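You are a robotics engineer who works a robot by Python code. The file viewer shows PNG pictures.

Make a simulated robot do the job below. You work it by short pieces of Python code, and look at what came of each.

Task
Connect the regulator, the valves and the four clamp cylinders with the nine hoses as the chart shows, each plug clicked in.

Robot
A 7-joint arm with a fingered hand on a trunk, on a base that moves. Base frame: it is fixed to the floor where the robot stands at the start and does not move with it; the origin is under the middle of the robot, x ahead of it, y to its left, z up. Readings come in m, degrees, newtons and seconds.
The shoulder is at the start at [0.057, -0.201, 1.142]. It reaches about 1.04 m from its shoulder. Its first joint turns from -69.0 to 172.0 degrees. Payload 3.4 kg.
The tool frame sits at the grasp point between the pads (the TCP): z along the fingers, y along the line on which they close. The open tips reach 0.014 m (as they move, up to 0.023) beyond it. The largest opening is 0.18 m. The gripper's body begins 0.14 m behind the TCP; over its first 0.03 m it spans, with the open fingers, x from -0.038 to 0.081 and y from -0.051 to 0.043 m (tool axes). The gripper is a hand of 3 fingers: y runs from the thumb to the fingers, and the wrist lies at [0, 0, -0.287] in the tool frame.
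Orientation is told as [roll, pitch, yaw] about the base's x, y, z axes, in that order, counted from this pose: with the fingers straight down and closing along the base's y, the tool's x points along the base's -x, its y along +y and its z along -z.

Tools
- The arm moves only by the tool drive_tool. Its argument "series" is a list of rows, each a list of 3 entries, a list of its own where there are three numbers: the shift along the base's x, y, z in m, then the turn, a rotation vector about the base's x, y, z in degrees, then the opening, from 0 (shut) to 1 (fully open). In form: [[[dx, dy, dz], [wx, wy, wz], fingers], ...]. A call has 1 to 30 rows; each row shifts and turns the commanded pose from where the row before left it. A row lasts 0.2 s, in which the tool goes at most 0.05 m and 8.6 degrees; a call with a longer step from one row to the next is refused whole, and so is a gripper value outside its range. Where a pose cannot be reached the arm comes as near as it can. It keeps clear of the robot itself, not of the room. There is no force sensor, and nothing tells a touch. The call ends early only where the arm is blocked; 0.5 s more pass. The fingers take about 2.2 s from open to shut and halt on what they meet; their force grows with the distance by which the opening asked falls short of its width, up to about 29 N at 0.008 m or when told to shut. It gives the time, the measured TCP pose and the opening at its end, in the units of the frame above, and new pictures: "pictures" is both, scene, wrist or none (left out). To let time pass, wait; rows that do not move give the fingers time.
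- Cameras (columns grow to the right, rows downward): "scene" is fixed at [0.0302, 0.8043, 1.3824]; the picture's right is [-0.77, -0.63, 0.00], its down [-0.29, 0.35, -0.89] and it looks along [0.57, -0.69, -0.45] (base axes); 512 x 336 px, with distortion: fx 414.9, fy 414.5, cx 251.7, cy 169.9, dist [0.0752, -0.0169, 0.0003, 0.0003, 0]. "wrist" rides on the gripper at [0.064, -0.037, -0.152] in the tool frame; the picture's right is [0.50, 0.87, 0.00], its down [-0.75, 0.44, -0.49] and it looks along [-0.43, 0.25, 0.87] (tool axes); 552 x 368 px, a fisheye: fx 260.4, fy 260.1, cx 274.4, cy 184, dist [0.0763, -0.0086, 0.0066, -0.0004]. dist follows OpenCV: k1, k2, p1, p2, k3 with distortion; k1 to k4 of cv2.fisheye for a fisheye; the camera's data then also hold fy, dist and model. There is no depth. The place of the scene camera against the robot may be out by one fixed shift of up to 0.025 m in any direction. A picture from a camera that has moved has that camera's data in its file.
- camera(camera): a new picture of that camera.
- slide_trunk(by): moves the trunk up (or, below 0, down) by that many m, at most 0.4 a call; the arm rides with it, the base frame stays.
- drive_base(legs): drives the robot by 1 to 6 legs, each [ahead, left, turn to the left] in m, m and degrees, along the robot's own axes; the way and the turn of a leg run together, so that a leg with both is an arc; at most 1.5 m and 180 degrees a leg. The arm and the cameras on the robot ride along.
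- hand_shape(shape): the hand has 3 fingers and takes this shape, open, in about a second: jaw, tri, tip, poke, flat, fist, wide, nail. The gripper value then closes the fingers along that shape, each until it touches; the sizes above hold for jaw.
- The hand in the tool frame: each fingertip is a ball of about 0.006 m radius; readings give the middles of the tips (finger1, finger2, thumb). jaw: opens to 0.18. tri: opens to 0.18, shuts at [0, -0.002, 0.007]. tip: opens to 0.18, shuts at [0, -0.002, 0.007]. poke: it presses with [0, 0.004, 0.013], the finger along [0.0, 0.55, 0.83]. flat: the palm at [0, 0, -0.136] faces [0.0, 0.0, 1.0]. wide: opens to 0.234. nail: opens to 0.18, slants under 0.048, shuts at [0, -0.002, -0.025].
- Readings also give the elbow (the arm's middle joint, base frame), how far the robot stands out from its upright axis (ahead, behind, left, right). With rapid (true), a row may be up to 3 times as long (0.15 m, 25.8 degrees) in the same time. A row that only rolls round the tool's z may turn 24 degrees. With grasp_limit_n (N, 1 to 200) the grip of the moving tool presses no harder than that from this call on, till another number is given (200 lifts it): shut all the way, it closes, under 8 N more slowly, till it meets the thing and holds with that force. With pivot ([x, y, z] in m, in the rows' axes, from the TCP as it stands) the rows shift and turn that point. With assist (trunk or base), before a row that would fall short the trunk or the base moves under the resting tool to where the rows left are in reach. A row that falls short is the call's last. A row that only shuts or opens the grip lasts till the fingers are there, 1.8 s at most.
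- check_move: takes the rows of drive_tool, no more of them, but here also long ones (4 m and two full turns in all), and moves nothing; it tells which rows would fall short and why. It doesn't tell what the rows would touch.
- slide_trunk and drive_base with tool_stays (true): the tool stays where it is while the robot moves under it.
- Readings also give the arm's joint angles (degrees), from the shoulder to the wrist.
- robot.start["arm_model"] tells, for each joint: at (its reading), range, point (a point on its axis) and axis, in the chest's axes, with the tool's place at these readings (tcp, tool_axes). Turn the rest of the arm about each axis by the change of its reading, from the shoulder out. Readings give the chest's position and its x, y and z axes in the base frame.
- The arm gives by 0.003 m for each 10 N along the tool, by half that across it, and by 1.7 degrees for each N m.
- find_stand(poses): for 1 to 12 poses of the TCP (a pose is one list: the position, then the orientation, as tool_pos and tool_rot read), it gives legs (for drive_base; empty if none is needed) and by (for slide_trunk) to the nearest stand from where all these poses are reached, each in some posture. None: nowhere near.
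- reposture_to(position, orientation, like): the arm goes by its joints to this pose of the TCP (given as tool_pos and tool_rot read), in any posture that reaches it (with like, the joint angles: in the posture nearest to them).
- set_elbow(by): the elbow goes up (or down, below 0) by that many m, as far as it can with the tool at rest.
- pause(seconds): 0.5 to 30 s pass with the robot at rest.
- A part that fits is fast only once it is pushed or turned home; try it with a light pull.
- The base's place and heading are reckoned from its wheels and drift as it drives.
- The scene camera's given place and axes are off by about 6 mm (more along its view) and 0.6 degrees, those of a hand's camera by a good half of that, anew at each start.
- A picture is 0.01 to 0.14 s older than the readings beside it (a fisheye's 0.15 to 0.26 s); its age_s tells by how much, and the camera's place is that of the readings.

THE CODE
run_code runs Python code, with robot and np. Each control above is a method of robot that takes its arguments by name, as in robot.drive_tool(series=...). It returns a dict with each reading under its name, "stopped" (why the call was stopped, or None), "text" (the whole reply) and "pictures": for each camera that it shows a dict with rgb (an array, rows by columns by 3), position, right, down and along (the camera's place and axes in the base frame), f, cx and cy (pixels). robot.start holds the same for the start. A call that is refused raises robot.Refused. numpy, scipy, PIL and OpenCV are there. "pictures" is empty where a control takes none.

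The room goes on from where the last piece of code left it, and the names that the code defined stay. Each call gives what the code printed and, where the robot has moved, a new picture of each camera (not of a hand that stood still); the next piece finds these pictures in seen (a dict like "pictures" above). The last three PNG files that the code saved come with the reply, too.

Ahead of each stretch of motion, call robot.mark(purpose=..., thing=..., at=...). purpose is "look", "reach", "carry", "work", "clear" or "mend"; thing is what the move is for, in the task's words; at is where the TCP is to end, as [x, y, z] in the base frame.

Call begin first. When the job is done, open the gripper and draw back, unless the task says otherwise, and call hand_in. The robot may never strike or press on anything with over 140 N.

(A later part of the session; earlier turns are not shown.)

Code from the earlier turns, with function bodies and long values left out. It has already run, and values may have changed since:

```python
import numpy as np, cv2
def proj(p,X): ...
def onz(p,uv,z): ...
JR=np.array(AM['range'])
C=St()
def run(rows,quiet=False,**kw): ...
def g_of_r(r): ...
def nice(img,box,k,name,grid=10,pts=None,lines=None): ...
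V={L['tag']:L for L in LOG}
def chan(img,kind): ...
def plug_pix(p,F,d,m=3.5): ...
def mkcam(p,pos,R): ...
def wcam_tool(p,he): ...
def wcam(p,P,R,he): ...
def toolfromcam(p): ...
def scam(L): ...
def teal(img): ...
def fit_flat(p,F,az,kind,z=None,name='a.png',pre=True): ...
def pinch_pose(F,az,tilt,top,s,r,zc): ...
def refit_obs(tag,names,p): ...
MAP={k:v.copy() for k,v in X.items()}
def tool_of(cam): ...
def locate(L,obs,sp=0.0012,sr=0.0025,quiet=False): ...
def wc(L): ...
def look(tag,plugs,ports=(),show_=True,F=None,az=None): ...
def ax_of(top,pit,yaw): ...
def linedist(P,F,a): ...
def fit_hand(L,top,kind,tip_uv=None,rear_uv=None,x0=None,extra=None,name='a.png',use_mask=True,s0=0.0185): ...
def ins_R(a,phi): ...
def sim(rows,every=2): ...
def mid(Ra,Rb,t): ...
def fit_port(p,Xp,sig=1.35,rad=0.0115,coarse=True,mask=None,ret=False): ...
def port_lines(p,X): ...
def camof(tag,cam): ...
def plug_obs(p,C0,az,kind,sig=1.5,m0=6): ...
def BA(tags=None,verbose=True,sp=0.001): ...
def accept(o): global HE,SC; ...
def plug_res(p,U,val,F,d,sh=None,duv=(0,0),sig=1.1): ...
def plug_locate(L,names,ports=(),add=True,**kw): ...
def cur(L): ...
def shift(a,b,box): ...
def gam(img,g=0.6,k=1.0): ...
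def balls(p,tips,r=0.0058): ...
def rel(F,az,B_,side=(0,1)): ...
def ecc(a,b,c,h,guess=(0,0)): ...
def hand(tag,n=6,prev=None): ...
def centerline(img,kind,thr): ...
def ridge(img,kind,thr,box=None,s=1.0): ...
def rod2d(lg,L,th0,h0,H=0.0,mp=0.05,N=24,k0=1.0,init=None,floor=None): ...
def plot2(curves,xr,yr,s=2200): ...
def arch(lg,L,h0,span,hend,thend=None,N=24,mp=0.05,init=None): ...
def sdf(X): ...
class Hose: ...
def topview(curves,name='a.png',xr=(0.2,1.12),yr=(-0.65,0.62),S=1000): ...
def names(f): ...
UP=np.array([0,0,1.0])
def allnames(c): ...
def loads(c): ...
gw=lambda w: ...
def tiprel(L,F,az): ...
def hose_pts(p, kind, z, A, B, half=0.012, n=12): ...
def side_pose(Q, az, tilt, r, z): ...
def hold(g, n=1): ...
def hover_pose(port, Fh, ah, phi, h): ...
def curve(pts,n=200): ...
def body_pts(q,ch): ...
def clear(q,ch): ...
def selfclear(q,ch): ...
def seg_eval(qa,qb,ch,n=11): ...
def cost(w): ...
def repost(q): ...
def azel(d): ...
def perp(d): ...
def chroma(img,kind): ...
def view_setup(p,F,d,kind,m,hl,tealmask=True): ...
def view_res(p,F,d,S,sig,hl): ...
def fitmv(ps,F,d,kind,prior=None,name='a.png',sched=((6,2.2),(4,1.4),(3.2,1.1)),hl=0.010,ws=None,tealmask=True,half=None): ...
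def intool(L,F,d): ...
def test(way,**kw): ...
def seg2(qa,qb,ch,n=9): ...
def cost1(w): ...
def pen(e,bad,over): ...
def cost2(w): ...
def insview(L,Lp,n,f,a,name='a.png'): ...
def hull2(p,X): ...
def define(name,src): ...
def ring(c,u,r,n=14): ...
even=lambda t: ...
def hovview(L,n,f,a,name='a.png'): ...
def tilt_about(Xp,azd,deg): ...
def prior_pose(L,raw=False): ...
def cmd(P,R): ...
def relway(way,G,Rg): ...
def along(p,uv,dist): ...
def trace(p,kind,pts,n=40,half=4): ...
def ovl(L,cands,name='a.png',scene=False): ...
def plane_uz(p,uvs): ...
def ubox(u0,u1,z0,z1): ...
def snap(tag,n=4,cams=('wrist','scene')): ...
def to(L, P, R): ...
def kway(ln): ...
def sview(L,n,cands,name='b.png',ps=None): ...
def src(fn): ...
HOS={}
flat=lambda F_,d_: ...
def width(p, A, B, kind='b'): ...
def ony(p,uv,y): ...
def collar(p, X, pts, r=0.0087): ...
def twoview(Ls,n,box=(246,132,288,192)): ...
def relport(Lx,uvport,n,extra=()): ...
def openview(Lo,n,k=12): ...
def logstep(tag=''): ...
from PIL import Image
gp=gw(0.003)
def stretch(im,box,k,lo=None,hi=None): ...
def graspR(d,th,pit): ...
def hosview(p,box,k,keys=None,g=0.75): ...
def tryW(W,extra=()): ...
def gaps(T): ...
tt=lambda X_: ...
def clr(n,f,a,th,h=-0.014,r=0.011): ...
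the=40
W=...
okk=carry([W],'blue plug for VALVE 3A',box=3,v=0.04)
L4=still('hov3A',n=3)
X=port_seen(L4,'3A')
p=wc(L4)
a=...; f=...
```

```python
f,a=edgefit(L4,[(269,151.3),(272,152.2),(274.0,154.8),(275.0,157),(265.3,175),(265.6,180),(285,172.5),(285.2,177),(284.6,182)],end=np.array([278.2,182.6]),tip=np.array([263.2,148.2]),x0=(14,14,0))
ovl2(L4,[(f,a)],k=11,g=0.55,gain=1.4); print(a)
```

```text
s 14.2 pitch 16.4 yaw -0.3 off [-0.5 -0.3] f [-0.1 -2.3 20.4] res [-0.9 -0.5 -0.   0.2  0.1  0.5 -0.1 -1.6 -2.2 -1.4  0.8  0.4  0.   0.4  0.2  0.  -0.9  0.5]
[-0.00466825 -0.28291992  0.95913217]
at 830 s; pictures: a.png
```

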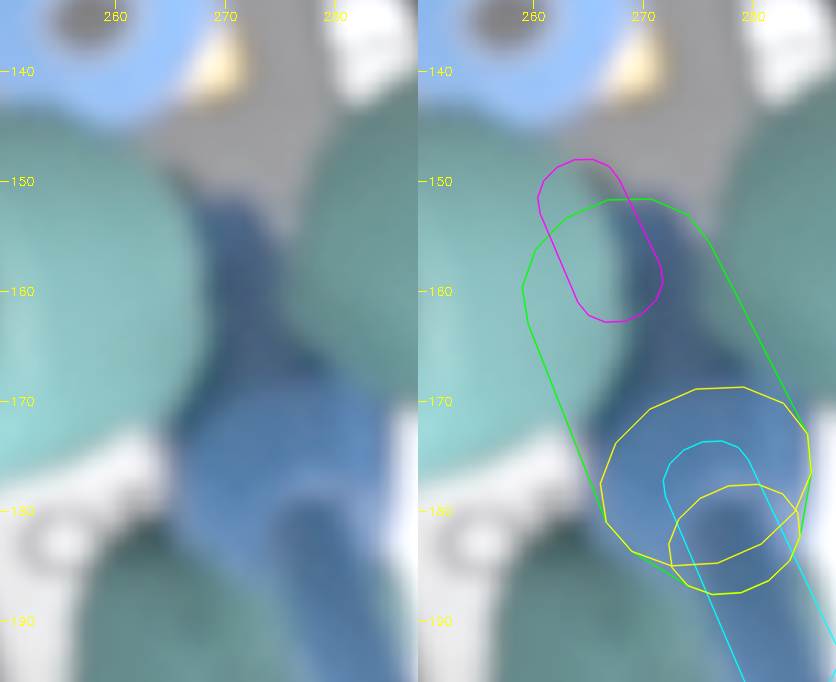

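```python
X=(X+MAP['3A'])/2+0.3*(X-MAP['3A'])
L5=above(L4,'3A',f,a,X,'blue plug into VALVE 3A')
```

```text
t 831.6 stopped None pos [0.5782, -0.1419, 0.9511] rot [16.3, 0.1, 130.1] w 0.0111 | err mm [-2.5  0.1 -1.9] deg [0.2  0.19 0.01]
   q [58.8, 33.3, -61.8, 73.2, 60.2, -107.4, 172.6] elbow [0.2882, -0.1984, 1.2365] tip r [12.7 13.4  9.5] z [7.  7.6 5.4]
tips r [12.7 13.4  9.5] az off [-5. -3. -2.]
located [ 0.5819 -0.1351  0.954 ] vs prior [2.2 1.7 1.8] {'BO': 0.4, 'RC': 0.6, '3B': 0.3, '4A': 1.4, '4B': 0.5}
above: tip rel port [-0.7  2.1  8. ] lean 0.2
at 832 s; pictures: scene, wrist, a.png, b.png
```

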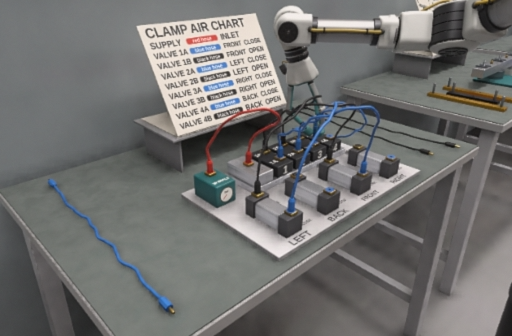

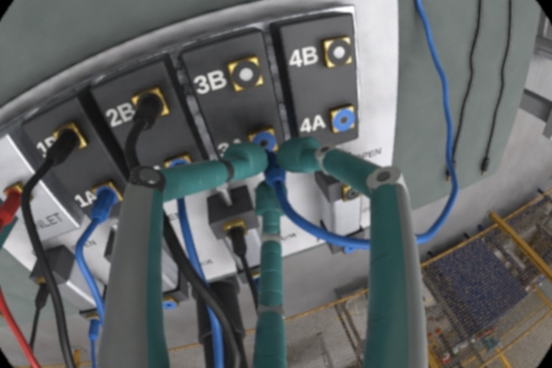

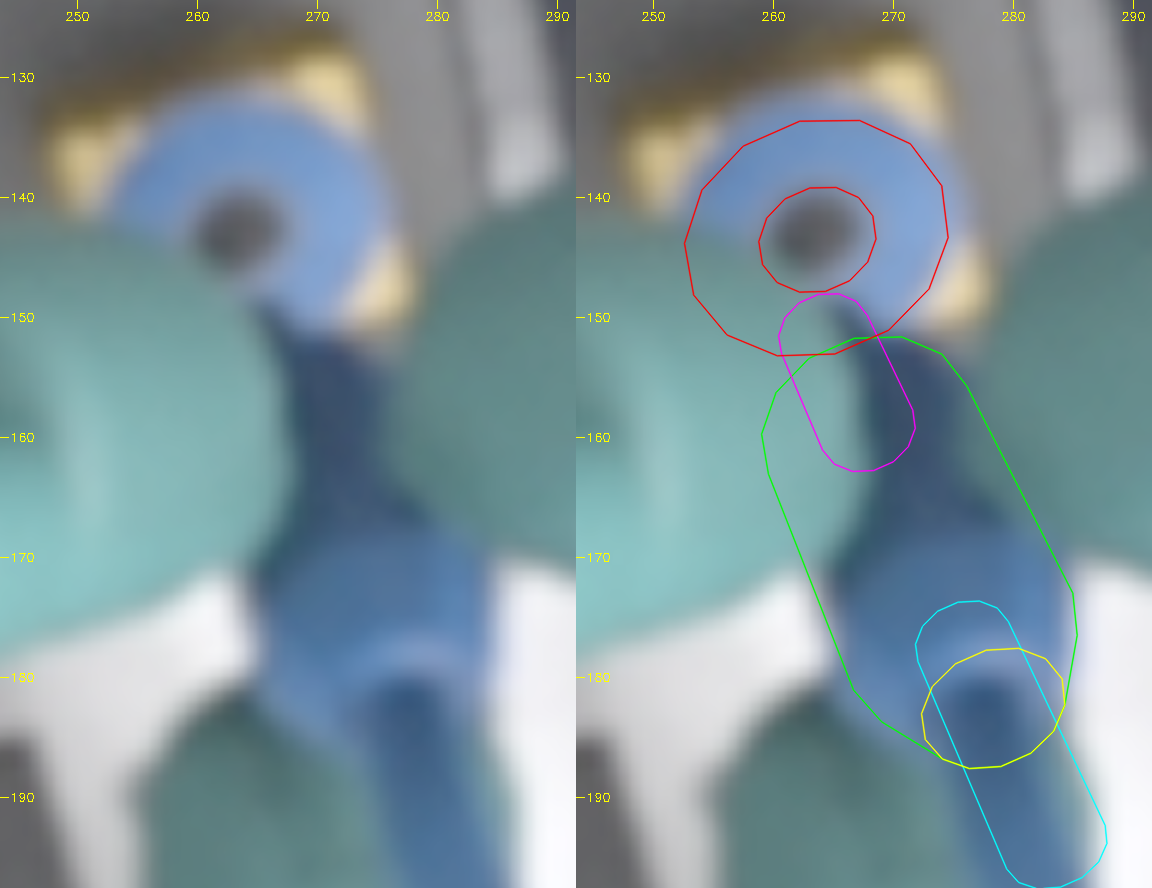

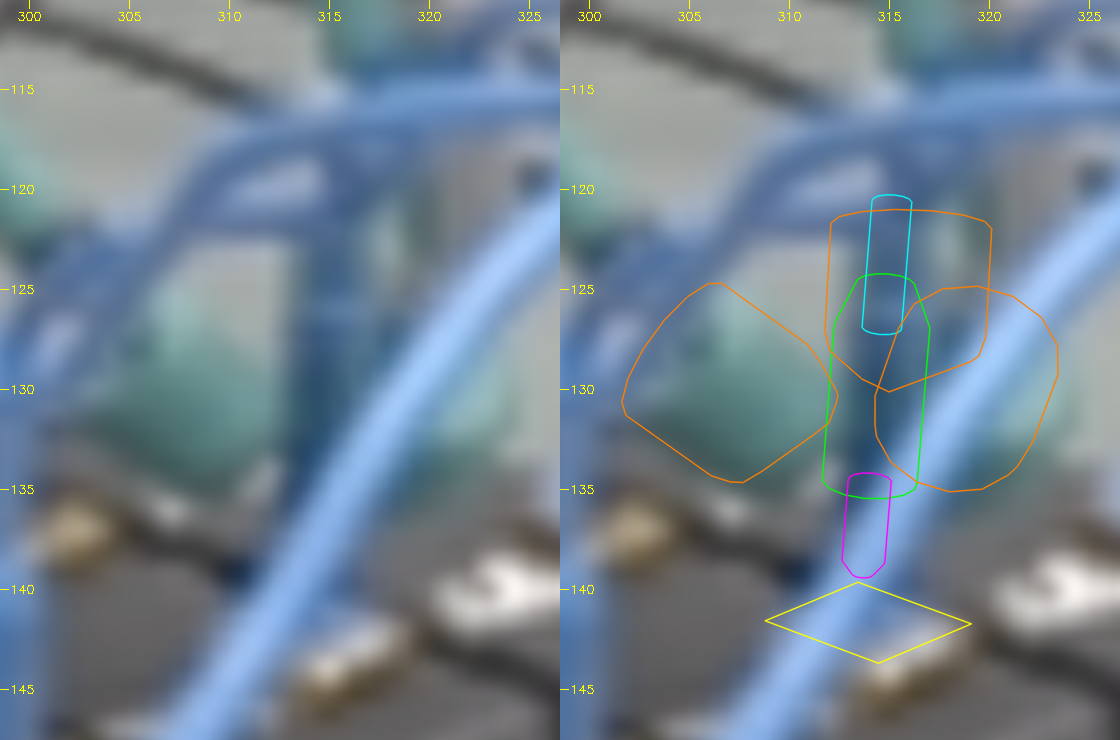

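```python
p=wc(L5); Xn=onz(p,(263.5,142.4),MAP['3A'][2])[0]; print((Xn-INS['X'])*1e3)
f,a=edgefit(L5,[(269,151.8),(272,152.6),(274.0,155.2),(264.5,176),(265,181),(284.6,172.5),(284.7,177),(284.2,182)],end=np.array([277.6,183.2]),tip=np.array([262.8,148.6]),x0=(14,15.5,0))
INS['X']=Xn
L6=land(f,a)
```

```text
[ 0.9985184  -0.25285355  0.        ]
s 14.5 pitch 16.4 yaw 0.2 off [-0.5 -0.6] f [-0.7 -2.2 21. ] res [-0.9 -1.   0.   0.1  0.2  0.3  0.1 -1.3 -0.5  1.4  0.9 -0.1  0.5  0.4 -0.1 -0.1  0.1]
t 833.1 stopped None pos [0.5839, -0.1433, 0.9376] rot [16.3, 0.1, 130.0] w 0.0111 | err mm [ 1.1  1.3 -0.4] deg [ 0.2   0.19 -0.09]
   q [58.4, 32.3, -62.2, 70.5, 59.3, -105.6, 171.4] elbow [0.2871, -0.192, 1.2308] tip r [12.7 13.4  9.5] z [7.  7.6 5.4]
tips r [12.7 13.4  9.5] az off [-5. -3. -2.] | err change [3.6 1.2 1.5]
located [ 0.5848 -0.1367  0.9409] vs prior [0.5 1.2 1.7] {'BO': 0.5, 'RO': 0.8, '3B': 0.2, '4A': 1.1, '4B': 0.7}
tip rel port [ 0.8  0.8 -5.7]
at 833 s; pictures: scene, wrist, a.png, b.png
```

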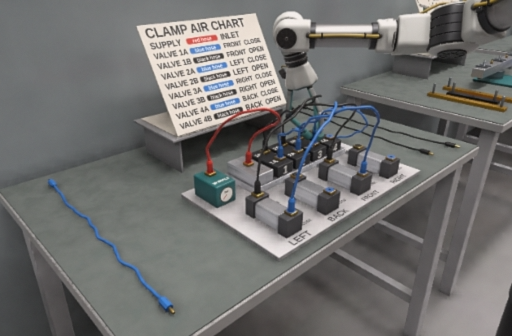

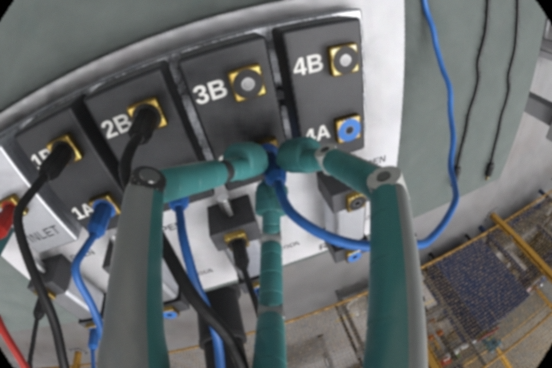

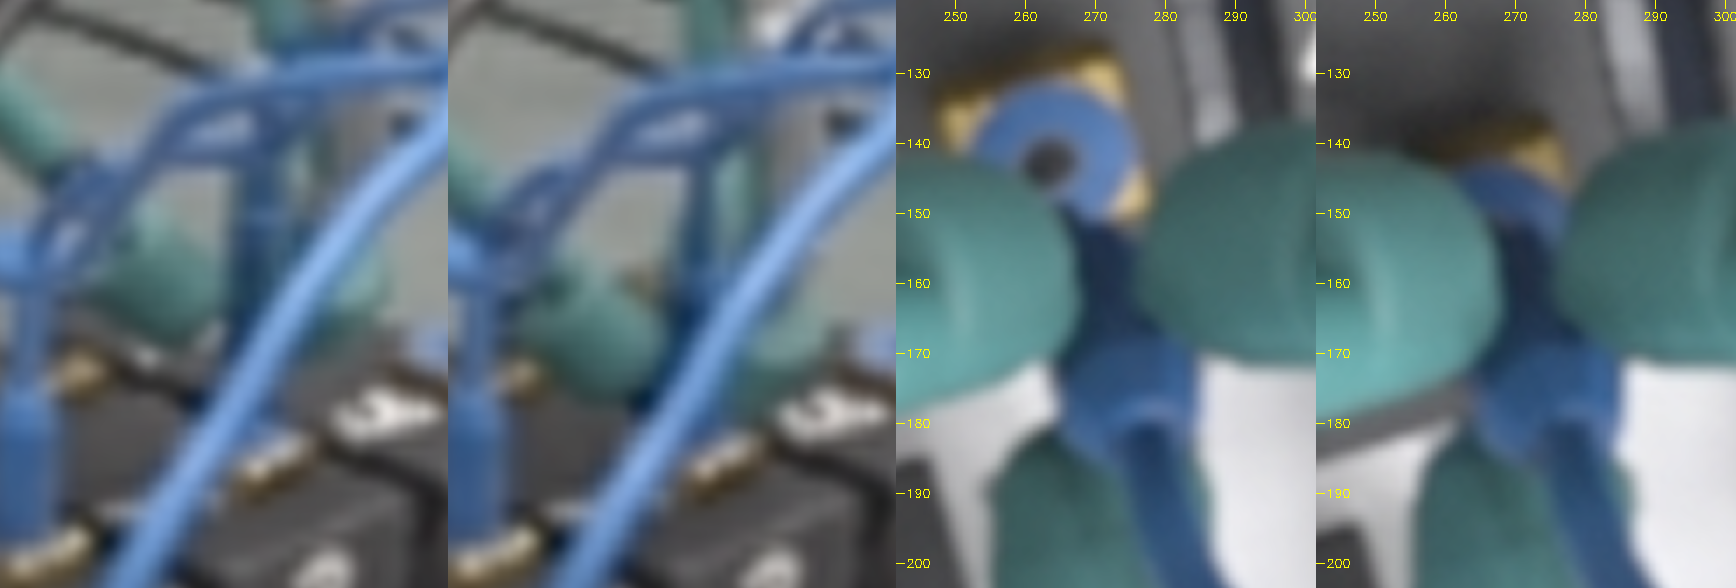

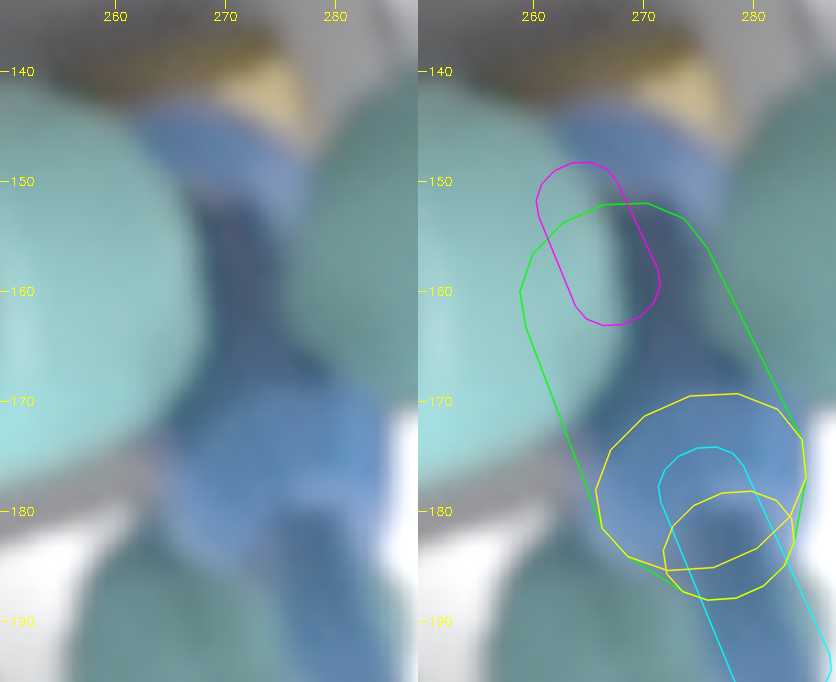

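```python
press4(extra=0.009,pull=0.0028)
```

```text
t 834.8 stopped None pos [0.5834, -0.1428, 0.9289] rot [16.2, 0.4, 130.1] w 0.0125 | err mm [0.6 1.8 6.4] deg [ 0.04 -0.08  0.01]
   q [57.9, 31.5, -62.5, 68.8, 58.6, -104.3, 170.6] elbow [0.2906, -0.1875, 1.2291] tip r [11.4 12.7  6. ] z [6.1 7.1 5. ]
t 835.9 stopped None pos [0.5817, -0.1449, 0.9303] rot [16.4, 0.0, 130.0] w 0.0117 | err mm [-1.1 -0.3 -3.3] deg [ 0.22  0.33 -0.09]
   q [57.8, 32.1, -62.0, 70.1, 58.7, -105.2, 171.1] elbow [0.2862, -0.1889, 1.2294] tip r [10.2 12.8  8.8] z [7.2 7.2 6.2]
tips r [11.4 12.7  6. ] az off [ 3. -8. -2.] | pressed by [3.1 1.7 8.3] tip [  1.9   1.1 -15.7]
tips r [10.2 12.8  8.8] az off [-7. -4.  0.] | pulled by [ 1.4 -0.4 -1.4] hand rose 1.4 of 11.1 tip [  0.4   0.4 -12.9]
at 836 s; pictures: scene, wrist, a.png, b.png
```

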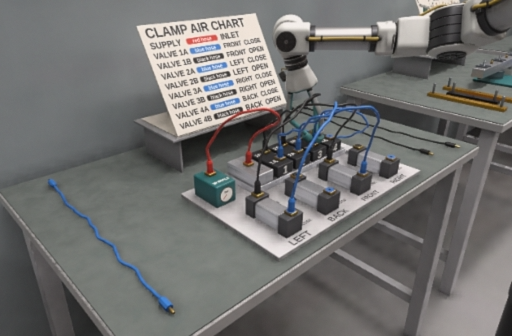

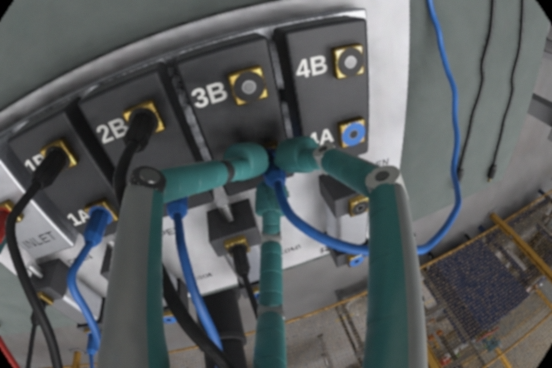

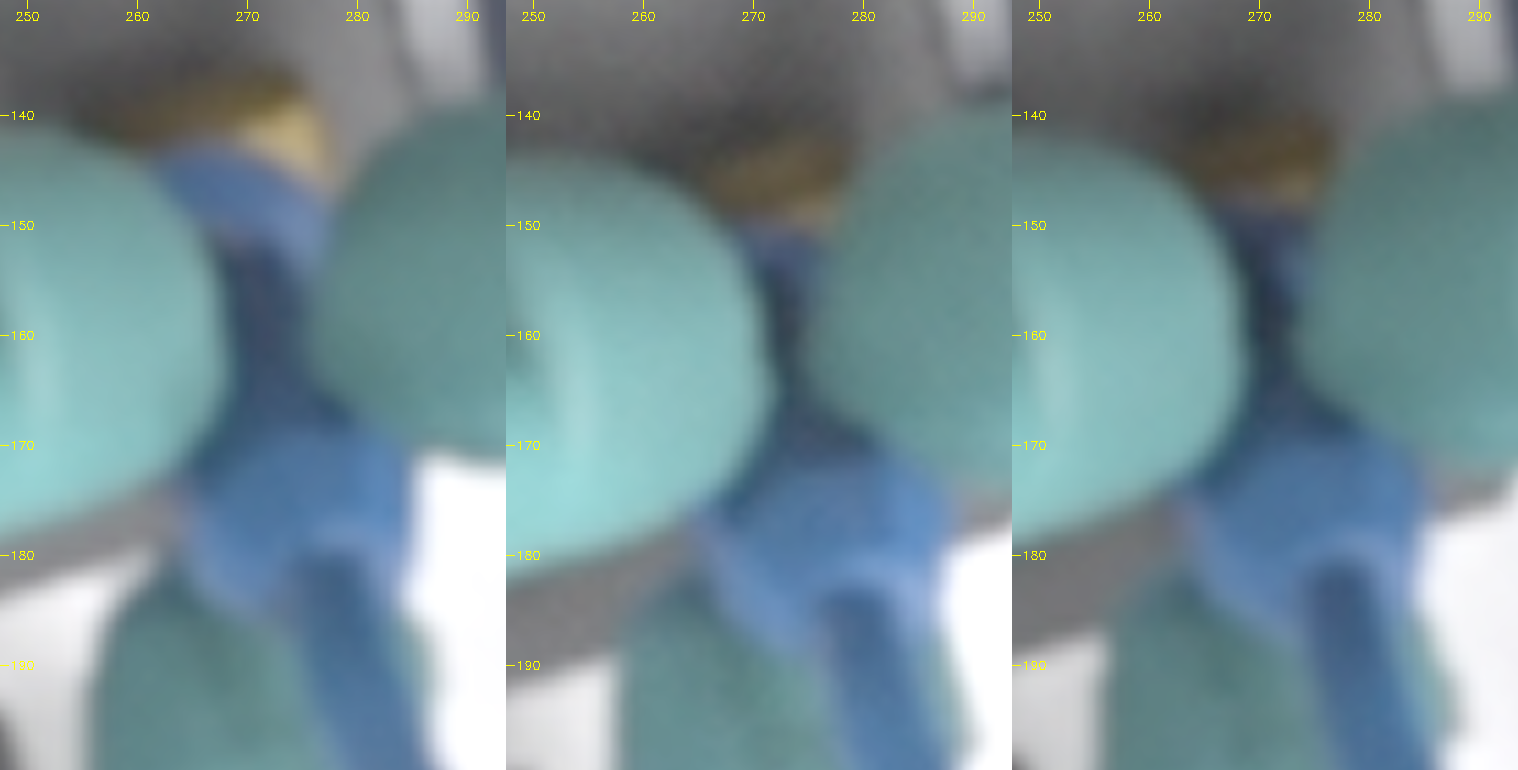

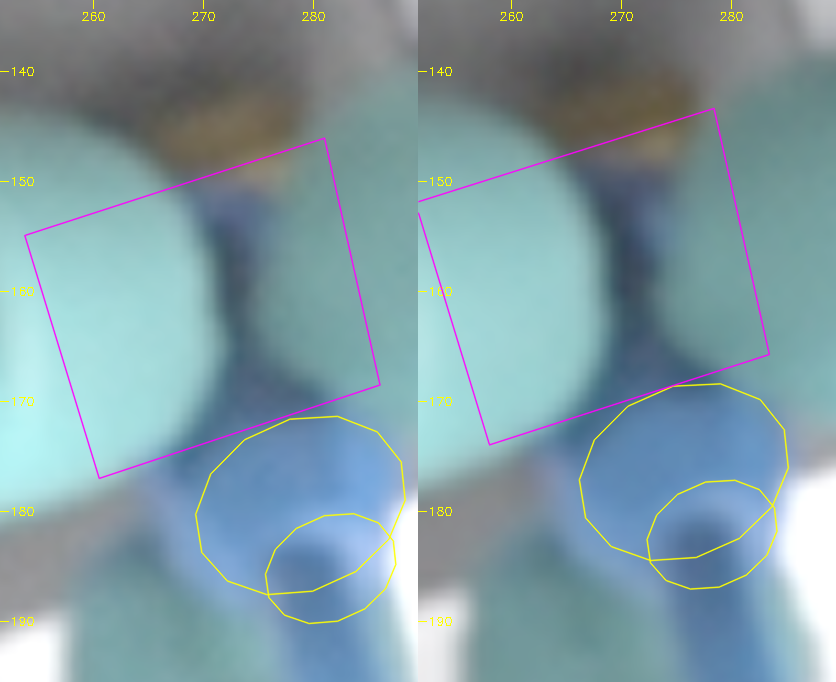

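```python
pullmore(2.4); seatview([INS['LP'],INS['LL']],'3A',INS['X'],name='b.png')
```

```text
t 836.4 stopped None pos [0.5825, -0.1446, 0.9324] rot [16.5, -0.1, 130.0] w 0.0117 | err mm [-0.3 -0.  -3.7] deg [ 0.23  0.47 -0.09]
   q [57.7, 32.2, -61.9, 70.4, 58.8, -105.4, 171.2] elbow [0.2878, -0.1965, 1.2266] tip r [10.2 12.9  8.8] z [7.2 7.3 6.2]
tips r [10.2 12.9  8.8] az off [-7. -3.  0.] | pulled by [ 2.2 -0.1 -1.7] hand rose 2.1 of 2.4
located [ 0.5839 -0.1376  0.9338] vs prior [0.8 1.1 0.8] {'BO': 0.8, 'RO': 0.8, '3B': 0.9, '4A': 1.1, '4B': 0.7}
at 836 s; pictures: scene, wrist, a.png, b.png
```

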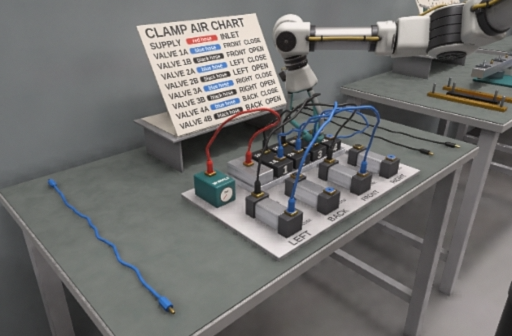

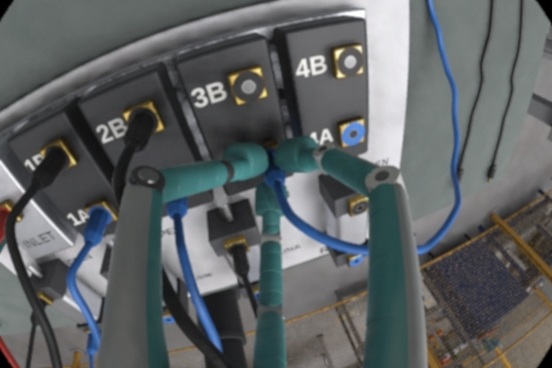

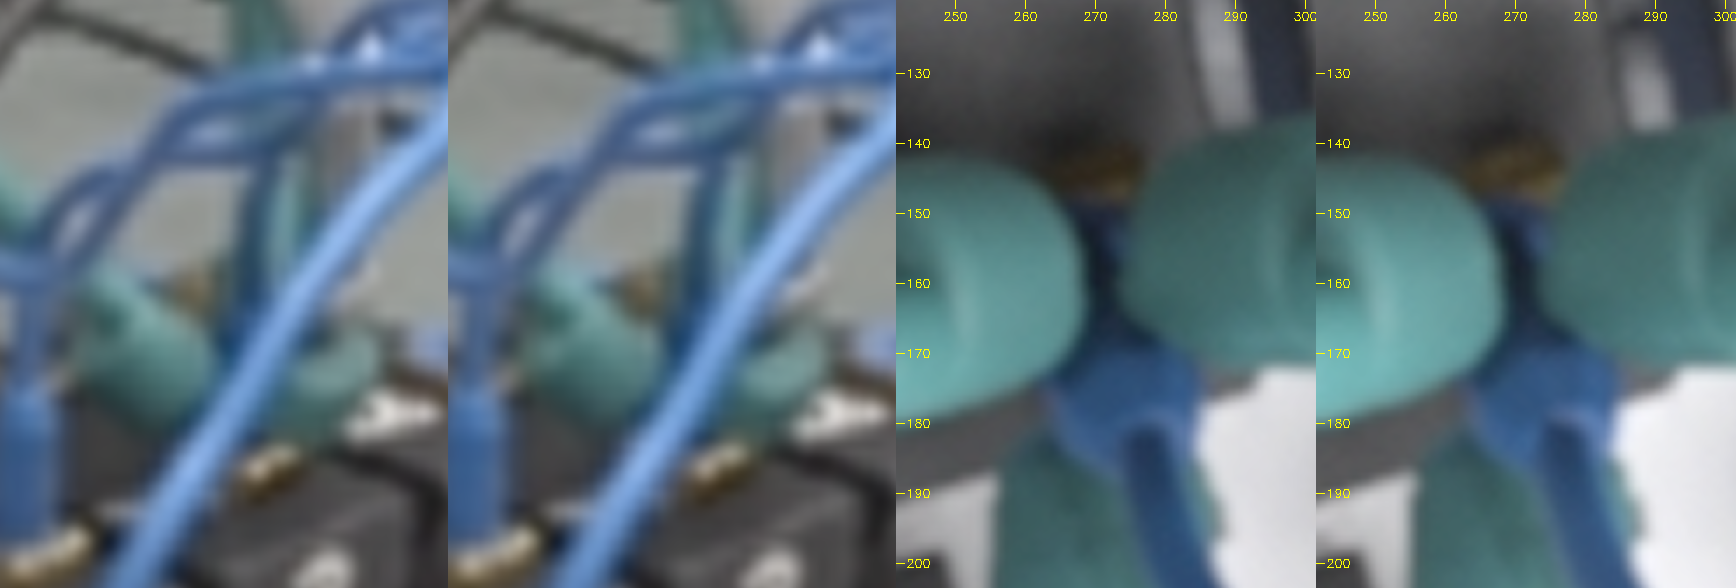

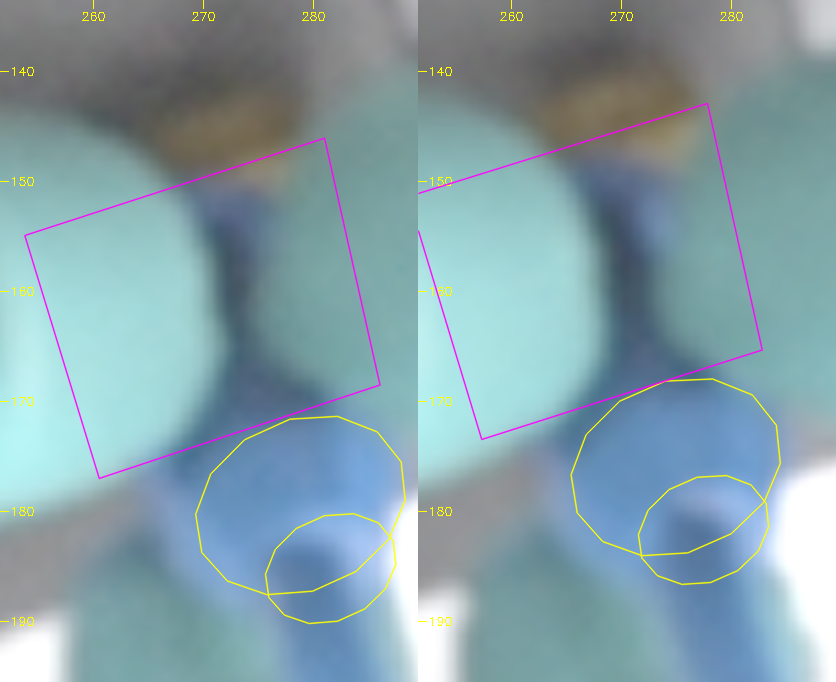

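```python
import dis
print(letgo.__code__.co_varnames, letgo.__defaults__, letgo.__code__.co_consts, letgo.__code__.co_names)
letgo('b')
```

```text
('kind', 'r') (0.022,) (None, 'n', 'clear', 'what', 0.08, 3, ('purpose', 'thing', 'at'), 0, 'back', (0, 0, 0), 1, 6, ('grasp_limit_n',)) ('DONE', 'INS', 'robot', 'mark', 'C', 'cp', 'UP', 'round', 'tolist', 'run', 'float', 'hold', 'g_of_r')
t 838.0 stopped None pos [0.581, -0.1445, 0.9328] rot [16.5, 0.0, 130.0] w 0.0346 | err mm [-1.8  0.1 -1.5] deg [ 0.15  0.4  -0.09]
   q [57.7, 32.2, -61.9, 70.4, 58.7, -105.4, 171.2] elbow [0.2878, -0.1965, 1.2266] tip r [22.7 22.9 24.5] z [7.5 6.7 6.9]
at 838 s; pictures: scene, wrist
```

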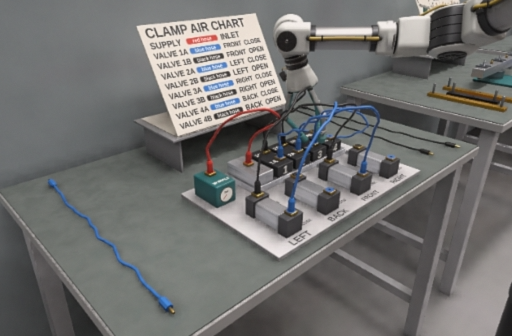

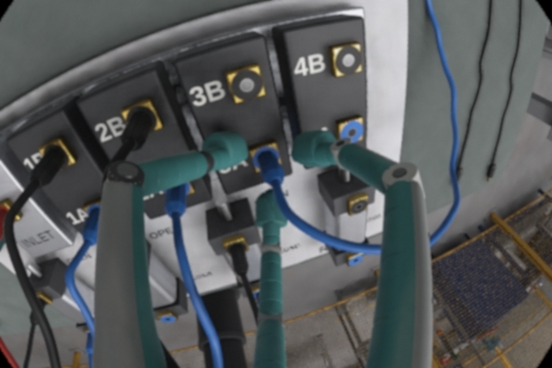

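```python
L=still('o3A',n=3); aloc(L); pw=wc(L); ps=scam(L)
seatview([L],'3A',INS['X'],name='a.png',g=0.7,gain=1.2)
Image.fromarray(np.hstack([nice(gam(pw['rgb'],0.75,1.1),(250,0,520,300),3,None,20),nice(gam(ps['rgb'],0.75,1.1),(260,60,420,210),6,None,10)])).save('b.png')
```

```text
located [ 0.5833 -0.1378  0.9348] vs prior [0.8 1.2 1.1] {'RO': 0.4, '3B': 0.5, '4A': 1.0, '4B': 0.6}
at 839 s; pictures: a.png, b.png
```

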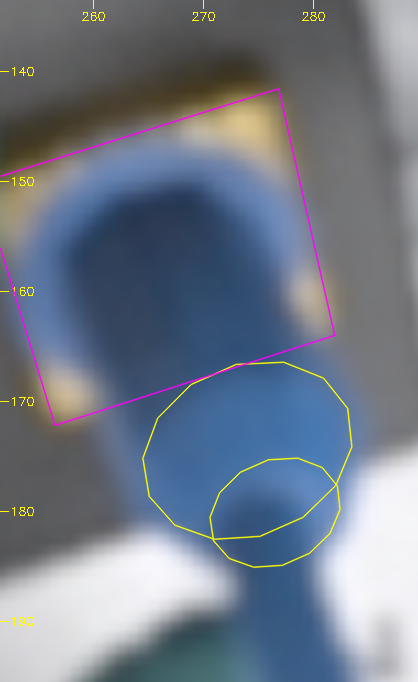

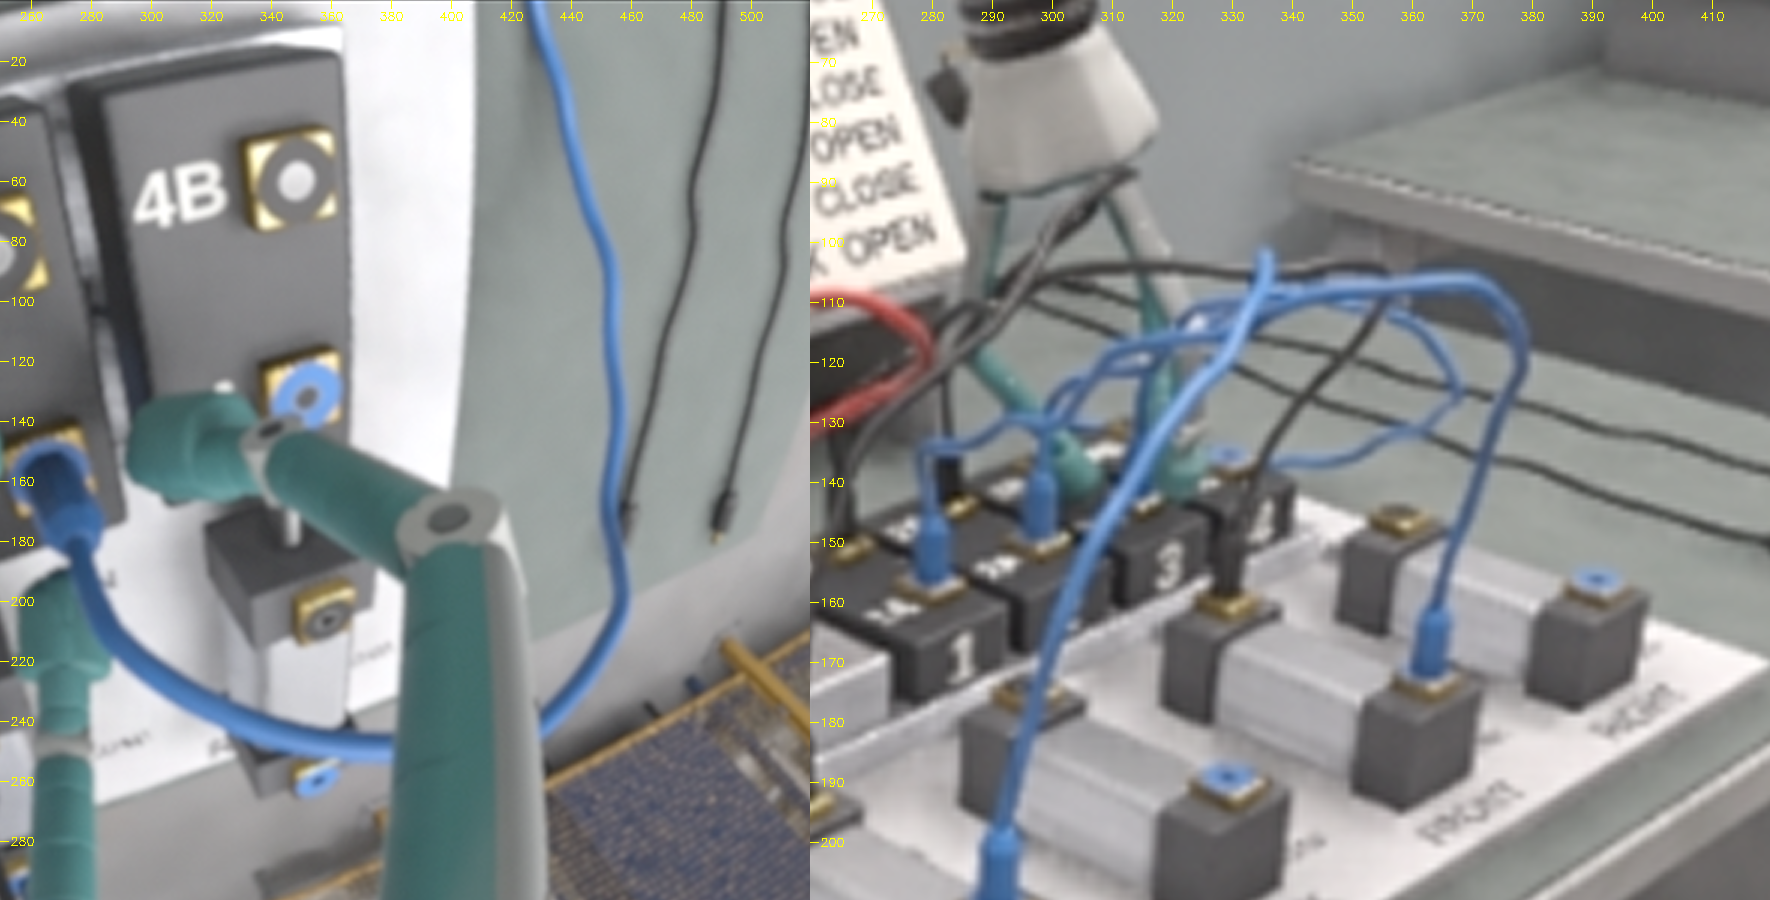

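```python
A_=[(285,210),(310,232),(345,245),(378,249),(430,240),(448,220),(457,195),(453,165),(455,130),(452,90)]
B_=[(316,130),(317,120),(322,113),(330,109),(345,108),(358,113),(366,121),(367,126),(360,131),(350,135),(340,137),(325,135),(310,131),(300,129)]
B=match3(pw,A_,ps,B_); print(B.round(3))
T_=np.array([onz(pw,uv,0.848)[0] for uv in [(455,130),(452,90),(440,50),(429,5)]]); print(T_.round(3))
Hb=np.vstack([MAP['3A']+UP*0.029,B[:,:3]]); print(np.linalg.norm(np.diff(Hb,axis=0),axis=1).cumsum().round(3))
for nm,uvs in (('k3',[(458,178),(470,115),(480,75),(490,5)]),('k4',[(490,175),(502,120),(511,80)])): print(nm,np.array([onz(pw,uv,0.849)[0] for uv in uvs]).round(3).tolist())
```

```text
[[ 0.573 -0.137  0.962  0.08 ]
 [ 0.573 -0.145  0.984  0.079]
 [ 0.485 -0.172  0.947  0.032]
 [ 0.469 -0.2    0.957  0.022]
 [ 0.508 -0.227  0.992  0.022]
 [ 0.509 -0.251  0.985  1.073]
 [ 0.53  -0.259  0.981  0.032]
 [ 0.502 -0.304  0.934  0.041]
 [ 0.52  -0.328  0.909  0.038]
 [ 0.549 -0.348  0.883  0.028]]
[[ 0.457 -0.399  0.848]
 [ 0.523 -0.386  0.848]
 [ 0.581 -0.364  0.848]
 [ 0.633 -0.352  0.848]]
[0.022 0.045 0.144 0.178 0.237 0.261 0.284 0.356 0.395 0.439]
k3 [[0.349, -0.424, 0.849], [0.472, -0.427, 0.849], [0.529, -0.44, 0.849], [0.619, -0.454, 0.849]]
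k4 [[0.301, -0.524, 0.849], [0.43, -0.517, 0.849], [0.5, -0.522, 0.849]]
at 839 s; pictures: none, as the robot has not moved
```

```python
HOS['B']=np.array([MAP['3A']+UP*0.029,[0.573,-0.142,0.98],[0.55,-0.172,1.0],[0.512,-0.225,0.995],[0.50,-0.275,0.965],[0.502,-0.304,0.934],[0.52,-0.328,0.909],[0.549,-0.346,0.88],[0.59,-0.355,0.853],[0.633,-0.352,0.848],[0.72,-0.34,0.848]])
print(np.round(JR,0) if not isinstance(JR,dict) else JR)
P0_,R0_=uncmd(C.cp,C.cR)
for th in (155,215):
  for ln in (0,8,14):
    W=[(P0_+[0.005,0,0.06],R0_),((0.61,-0.17,1.06),thR(55,-25,5)),((0.65,-0.28,1.05),thR((55+th)/2,-25,ln)),((0.655,-0.35,1.0),thR(th,-25,ln)),((0.655,-0.35,0.8548),thR(th,-25,ln))]
    print(th,ln,tryW(W))
Image.fromarray(np.hstack([cv2.resize(hosview(pw,(0,0,552,368),2),(828,552)),hosview(ps,(260,60,420,198),4)])).save('a.png')
```

```text
[[ -66.  170.]
 [ -23.  147.]
 [-147.  147.]
 [   2.  144.]
 [-164.  164.]
 [-115.  115.]
 [-172.  172.]]
155 0 would fall short: row 5 (row 5: the arm is stretched; short by 0.118 m and 0.0 degrees; the last pose is in reach with the trunk moved by -0.15 m; with assist the robot looks for a place from which the rows are in reach) fingertip
155 8 every row is in reach fingertips at the last pose, as now bent (base frame): [[0.672, -0.342, 0.847], [0.657, -0.378, 0.847], [0.634, -0.346, 0.841]]
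155 14 every row is in reach fingertips at the last pose, as now bent (base frame): [[0.673, -0.342, 0.848], [0.657, -0.378, 0.848], [0.635, -0.347, 0.839]]
215 0 would fall short: row 5 (row 5: the arm is stretched; short by 0.121 m and 0.0 degrees; the last pose is in reach with the trunk moved by -0.15 m; with assist the robot looks for a place from which the rows are in reach) fingertip
215 8 every row is in reach fingertips at the last pose, as now bent (base frame): [[0.652, -0.333, 0.844], [0.674, -0.364, 0.849], [0.636, -0.368, 0.843]]
215 14 every row is in reach fingertips at the last pose, as now bent (base frame): [[0.652, -0.333, 0.843], [0.675, -0.364, 0.851], [0.637, -0.369, 0.842]]
at 839 s; pictures: scene, wrist, a.png
```

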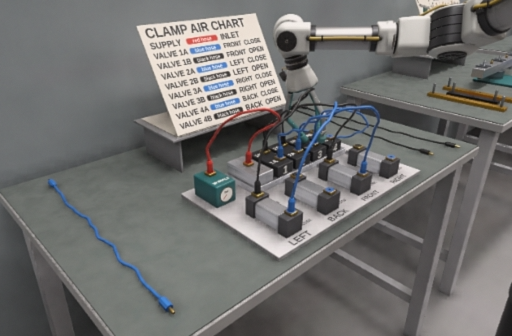

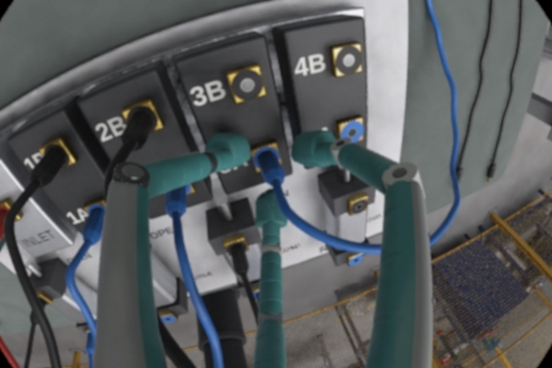

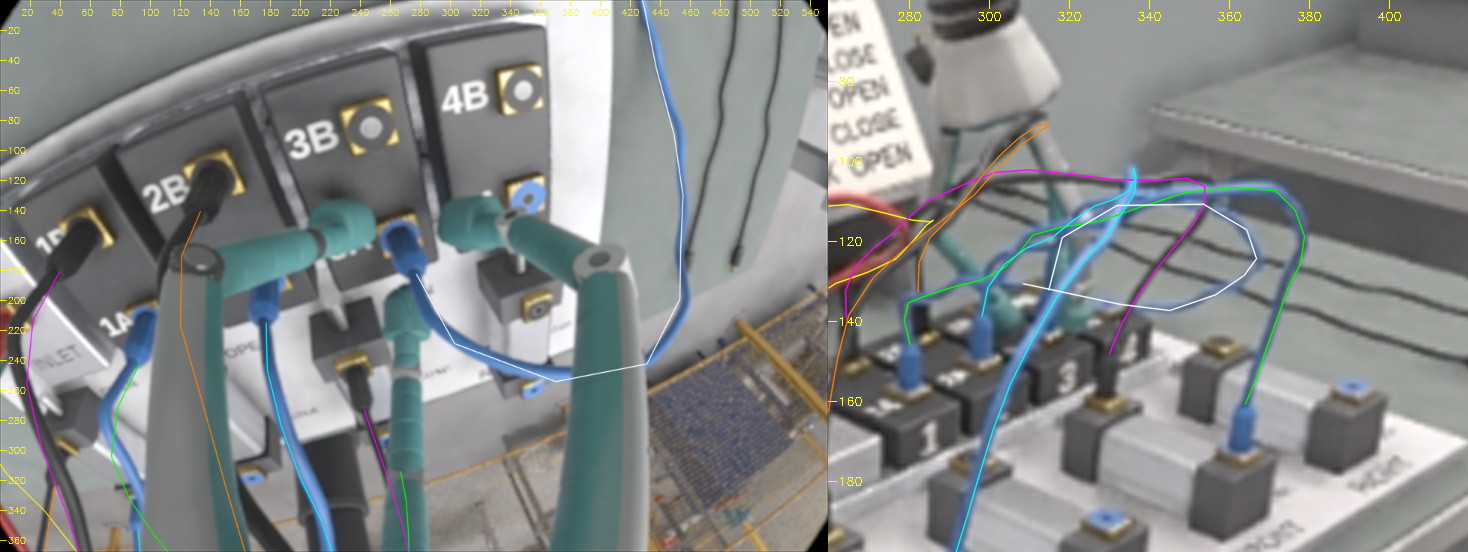

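```python
g24=g_of_r(0.022)
W=[(P0_+[0.003,-0.002,0.05],R0_),((0.592,-0.15,1.03),thR(42,-140,8)),((0.635,-0.215,1.06),thR(85,-25,3)),((0.65,-0.30,1.03),thR(150,-25,7)),((0.628,-0.353,0.96),thR(203,-25,8)),((0.622,-0.354,0.905),thR(215,-25,8))]
way=[cmd(np.array(P,float),R)+(g24,) for P,R in W]
rows=prep(way,box=3,v=0.04,w=8.5); print(tryW(W,[((0.622,-0.354,0.8548),thR(215,-25,8))]))
```

```text
26 every row is in reach
fingertips at the last pose, as now bent (base frame): [[0.619, -0.337, 0.894], [0.641, -0.368, 0.899], [0.603, -0.372, 0.893]]
hose  [  7   8   4   0  19  33  40  53  68  82  92  90  90  90  92  95  99 102 101  99  98  97  89  75  57  42  37]
solid [ 10  16  36  69  97 114 120 127 133 136 132 126 121 116 111 108 105 103 101 100 101 102  98  86  64  46  40]
body  [ 16  21  35  62  89 111 125 139 155 167 176 179 178 178 178 179 179 176 164 152 140 129 120 106  91  78  73]
every row is in reach fingertips at the last pose, as now bent (base frame): [[0.619, -0.337, 0.844], [0.641, -0.368, 0.849], [0.603, -0.372, 0.843]]
at 839 s; pictures: scene, wrist
```

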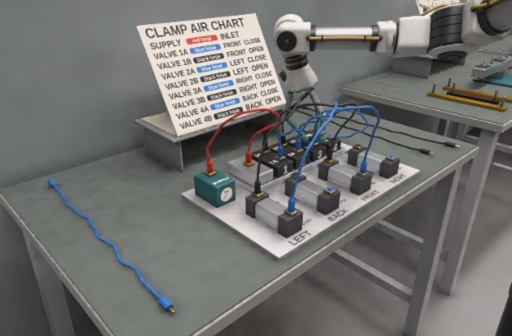

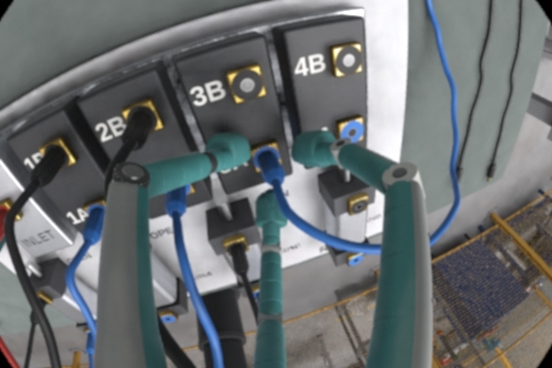

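```python
W[0]=(P0_+[0.003,0.002,0.05],R0_); W[1]=((0.594,-0.139,1.032),thR(42,-140,9))
way=[cmd(np.array(P,float),R)+(g24,) for P,R in W]
rows=prep(way,box=3,v=0.04,w=8.5)
robot.mark(purpose='reach',thing='free end of the blue hose for RIGHT CLOSE',at=way[-1][0].round(3).tolist())
run(rows); L=still('fe3',n=3); aloc(L); pw=wc(L); ps=scam(L)
Image.fromarray(nice(gam(pw['rgb'],0.75,1.1),(100,0,552,330),3,None,20,lines=[(proj(pw,HOS['B']),(255,255,255))])).save('a.png')
```

```text
26 every row is in reach
fingertips at the last pose, as now bent (base frame): [[0.619, -0.337, 0.894], [0.641, -0.368, 0.899], [0.603, -0.372, 0.893]]
hose  [  7   8   5   5  24  36  42  52  67  82  92  90  90  90  91  95  99 102 101  99  98  97  89  75  57  42  37]
solid [ 10  16  36  69  98 115 121 127 133 136 132 127 121 116 112 108 105 103 101 100 101 102  98  86  64  46  40]
body  [ 16  20  33  59  86 107 121 136 153 166 176 179 178 178 178 179 179 176 164 152 140 129 120 106  91  78  73]
t 845.1 stopped None pos [0.6201, -0.359, 0.9036] rot [4.1, -7.1, -55.2] w 0.033 | err mm [-1.5  0.1 -0.2] deg [-0.1  -0.17 -0.03]
   q [59.5, 51.4, -70.5, 62.1, 70.6, -70.2, -24.8] elbow [0.2257, -0.293, 1.2754] tip r [22.7 22.9 21.6] z [7.5 6.7 7.4]
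located [ 0.6223 -0.3535  0.9047] vs prior [1.  0.3 0.9] {'4B': 0.1}
at 845 s; pictures: scene, wrist, a.png
```

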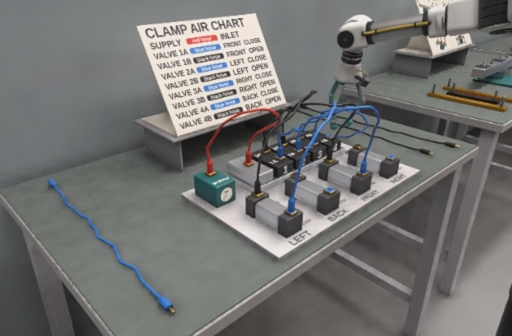

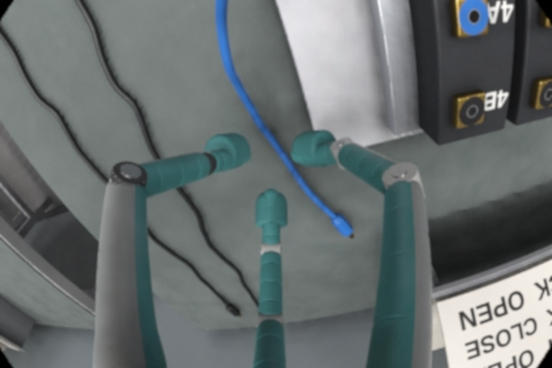

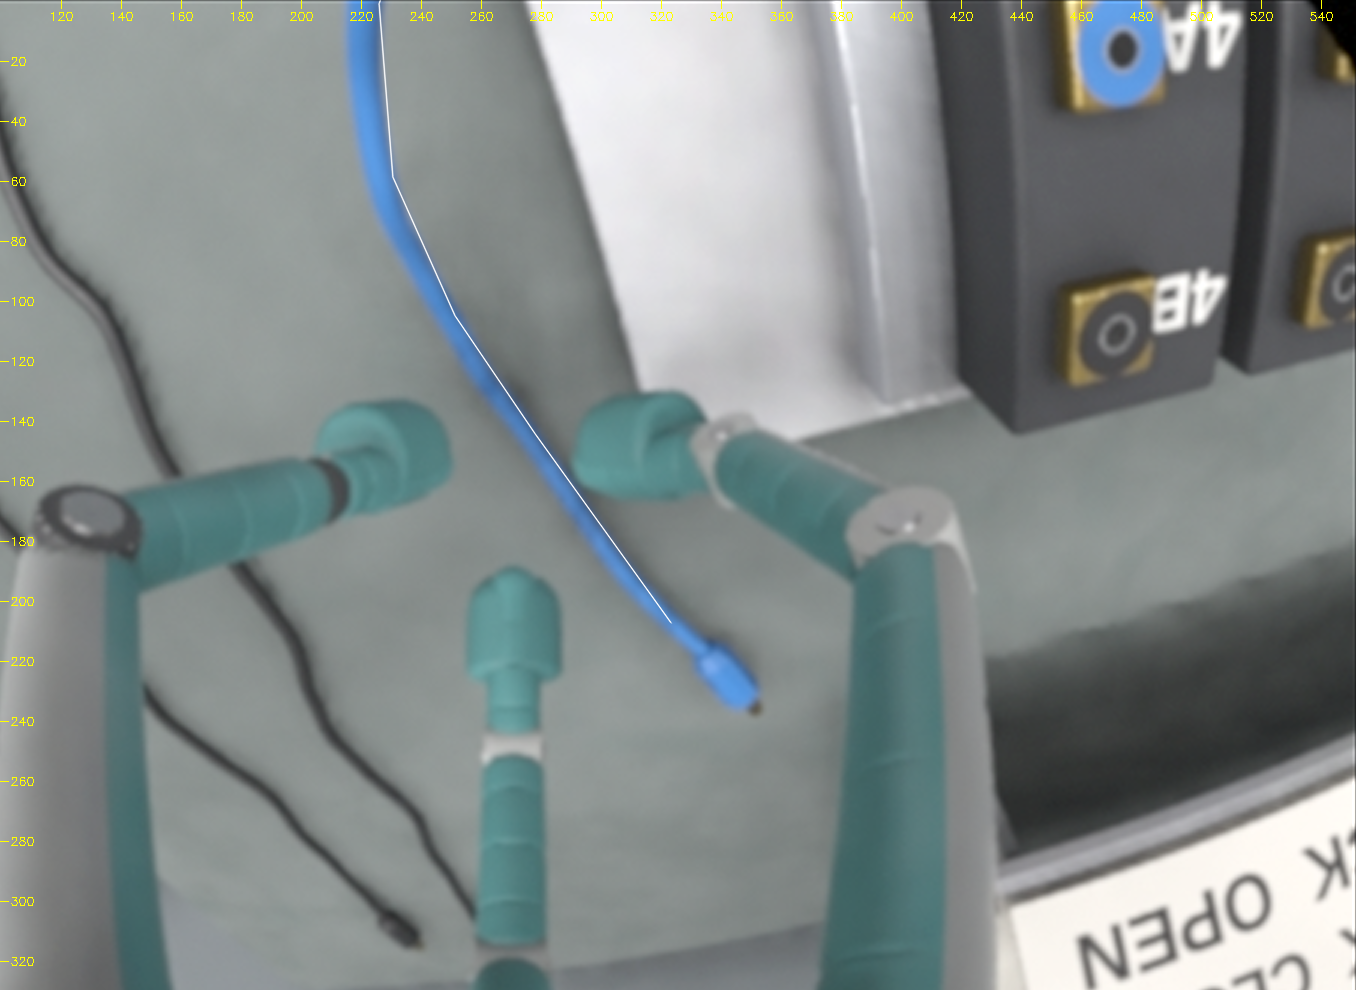

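```python
pp=wc(V['o3A'])
cur_=[(220.5,5),(221.5,30),(226,60),(238,87),(251,109),(266,133),(279,152),(295,175),(309,195),(323,209),(333,218)]
prev_=[(455,130),(453,110),(452,90),(446,70),(440,50),(436,27),(429,5),(427,0)]
print(match3(pw,cur_[:5],pp,prev_).round(4))
T_=np.array([onz(pw,uv,0.848)[0] for uv in cur_]); print(T_.round(4))
print('plug rear',onz(pw,(335,219.5),0.852)[0].round(4),'front',onz(pw,(348,231.5),0.852)[0].round(4)); print(gp,g_of_r(0.022),gw(0.003))
```

```text
[[ 0.5201 -0.3319  0.9047  0.1156]
 [ 0.5313 -0.3397  0.8936  0.1374]
 [ 0.5483 -0.3484  0.8824  0.0955]
 [ 0.5707 -0.3546  0.8639  0.0459]
 [ 0.5927 -0.3564  0.8542  0.1351]]
[[ 0.5146 -0.3408  0.848 ]
 [ 0.5305 -0.3487  0.848 ]
 [ 0.5514 -0.3565  0.848 ]
 [ 0.574  -0.3586  0.848 ]
 [ 0.5946 -0.358   0.848 ]
 [ 0.6191 -0.3566  0.848 ]
 [ 0.6406 -0.3544  0.848 ]
 [ 0.6696 -0.3512  0.848 ]
 [ 0.6981 -0.3478  0.848 ]
 [ 0.7225 -0.341   0.848 ]
 [ 0.7401 -0.3352  0.848 ]]
plug rear [ 0.7391 -0.3334  0.852 ] front [ 0.7648 -0.3252  0.852 ]
0.016666666666666666 0.17777777777777778 0.016666666666666666
at 845 s; pictures: none, as the robot has not moved
```

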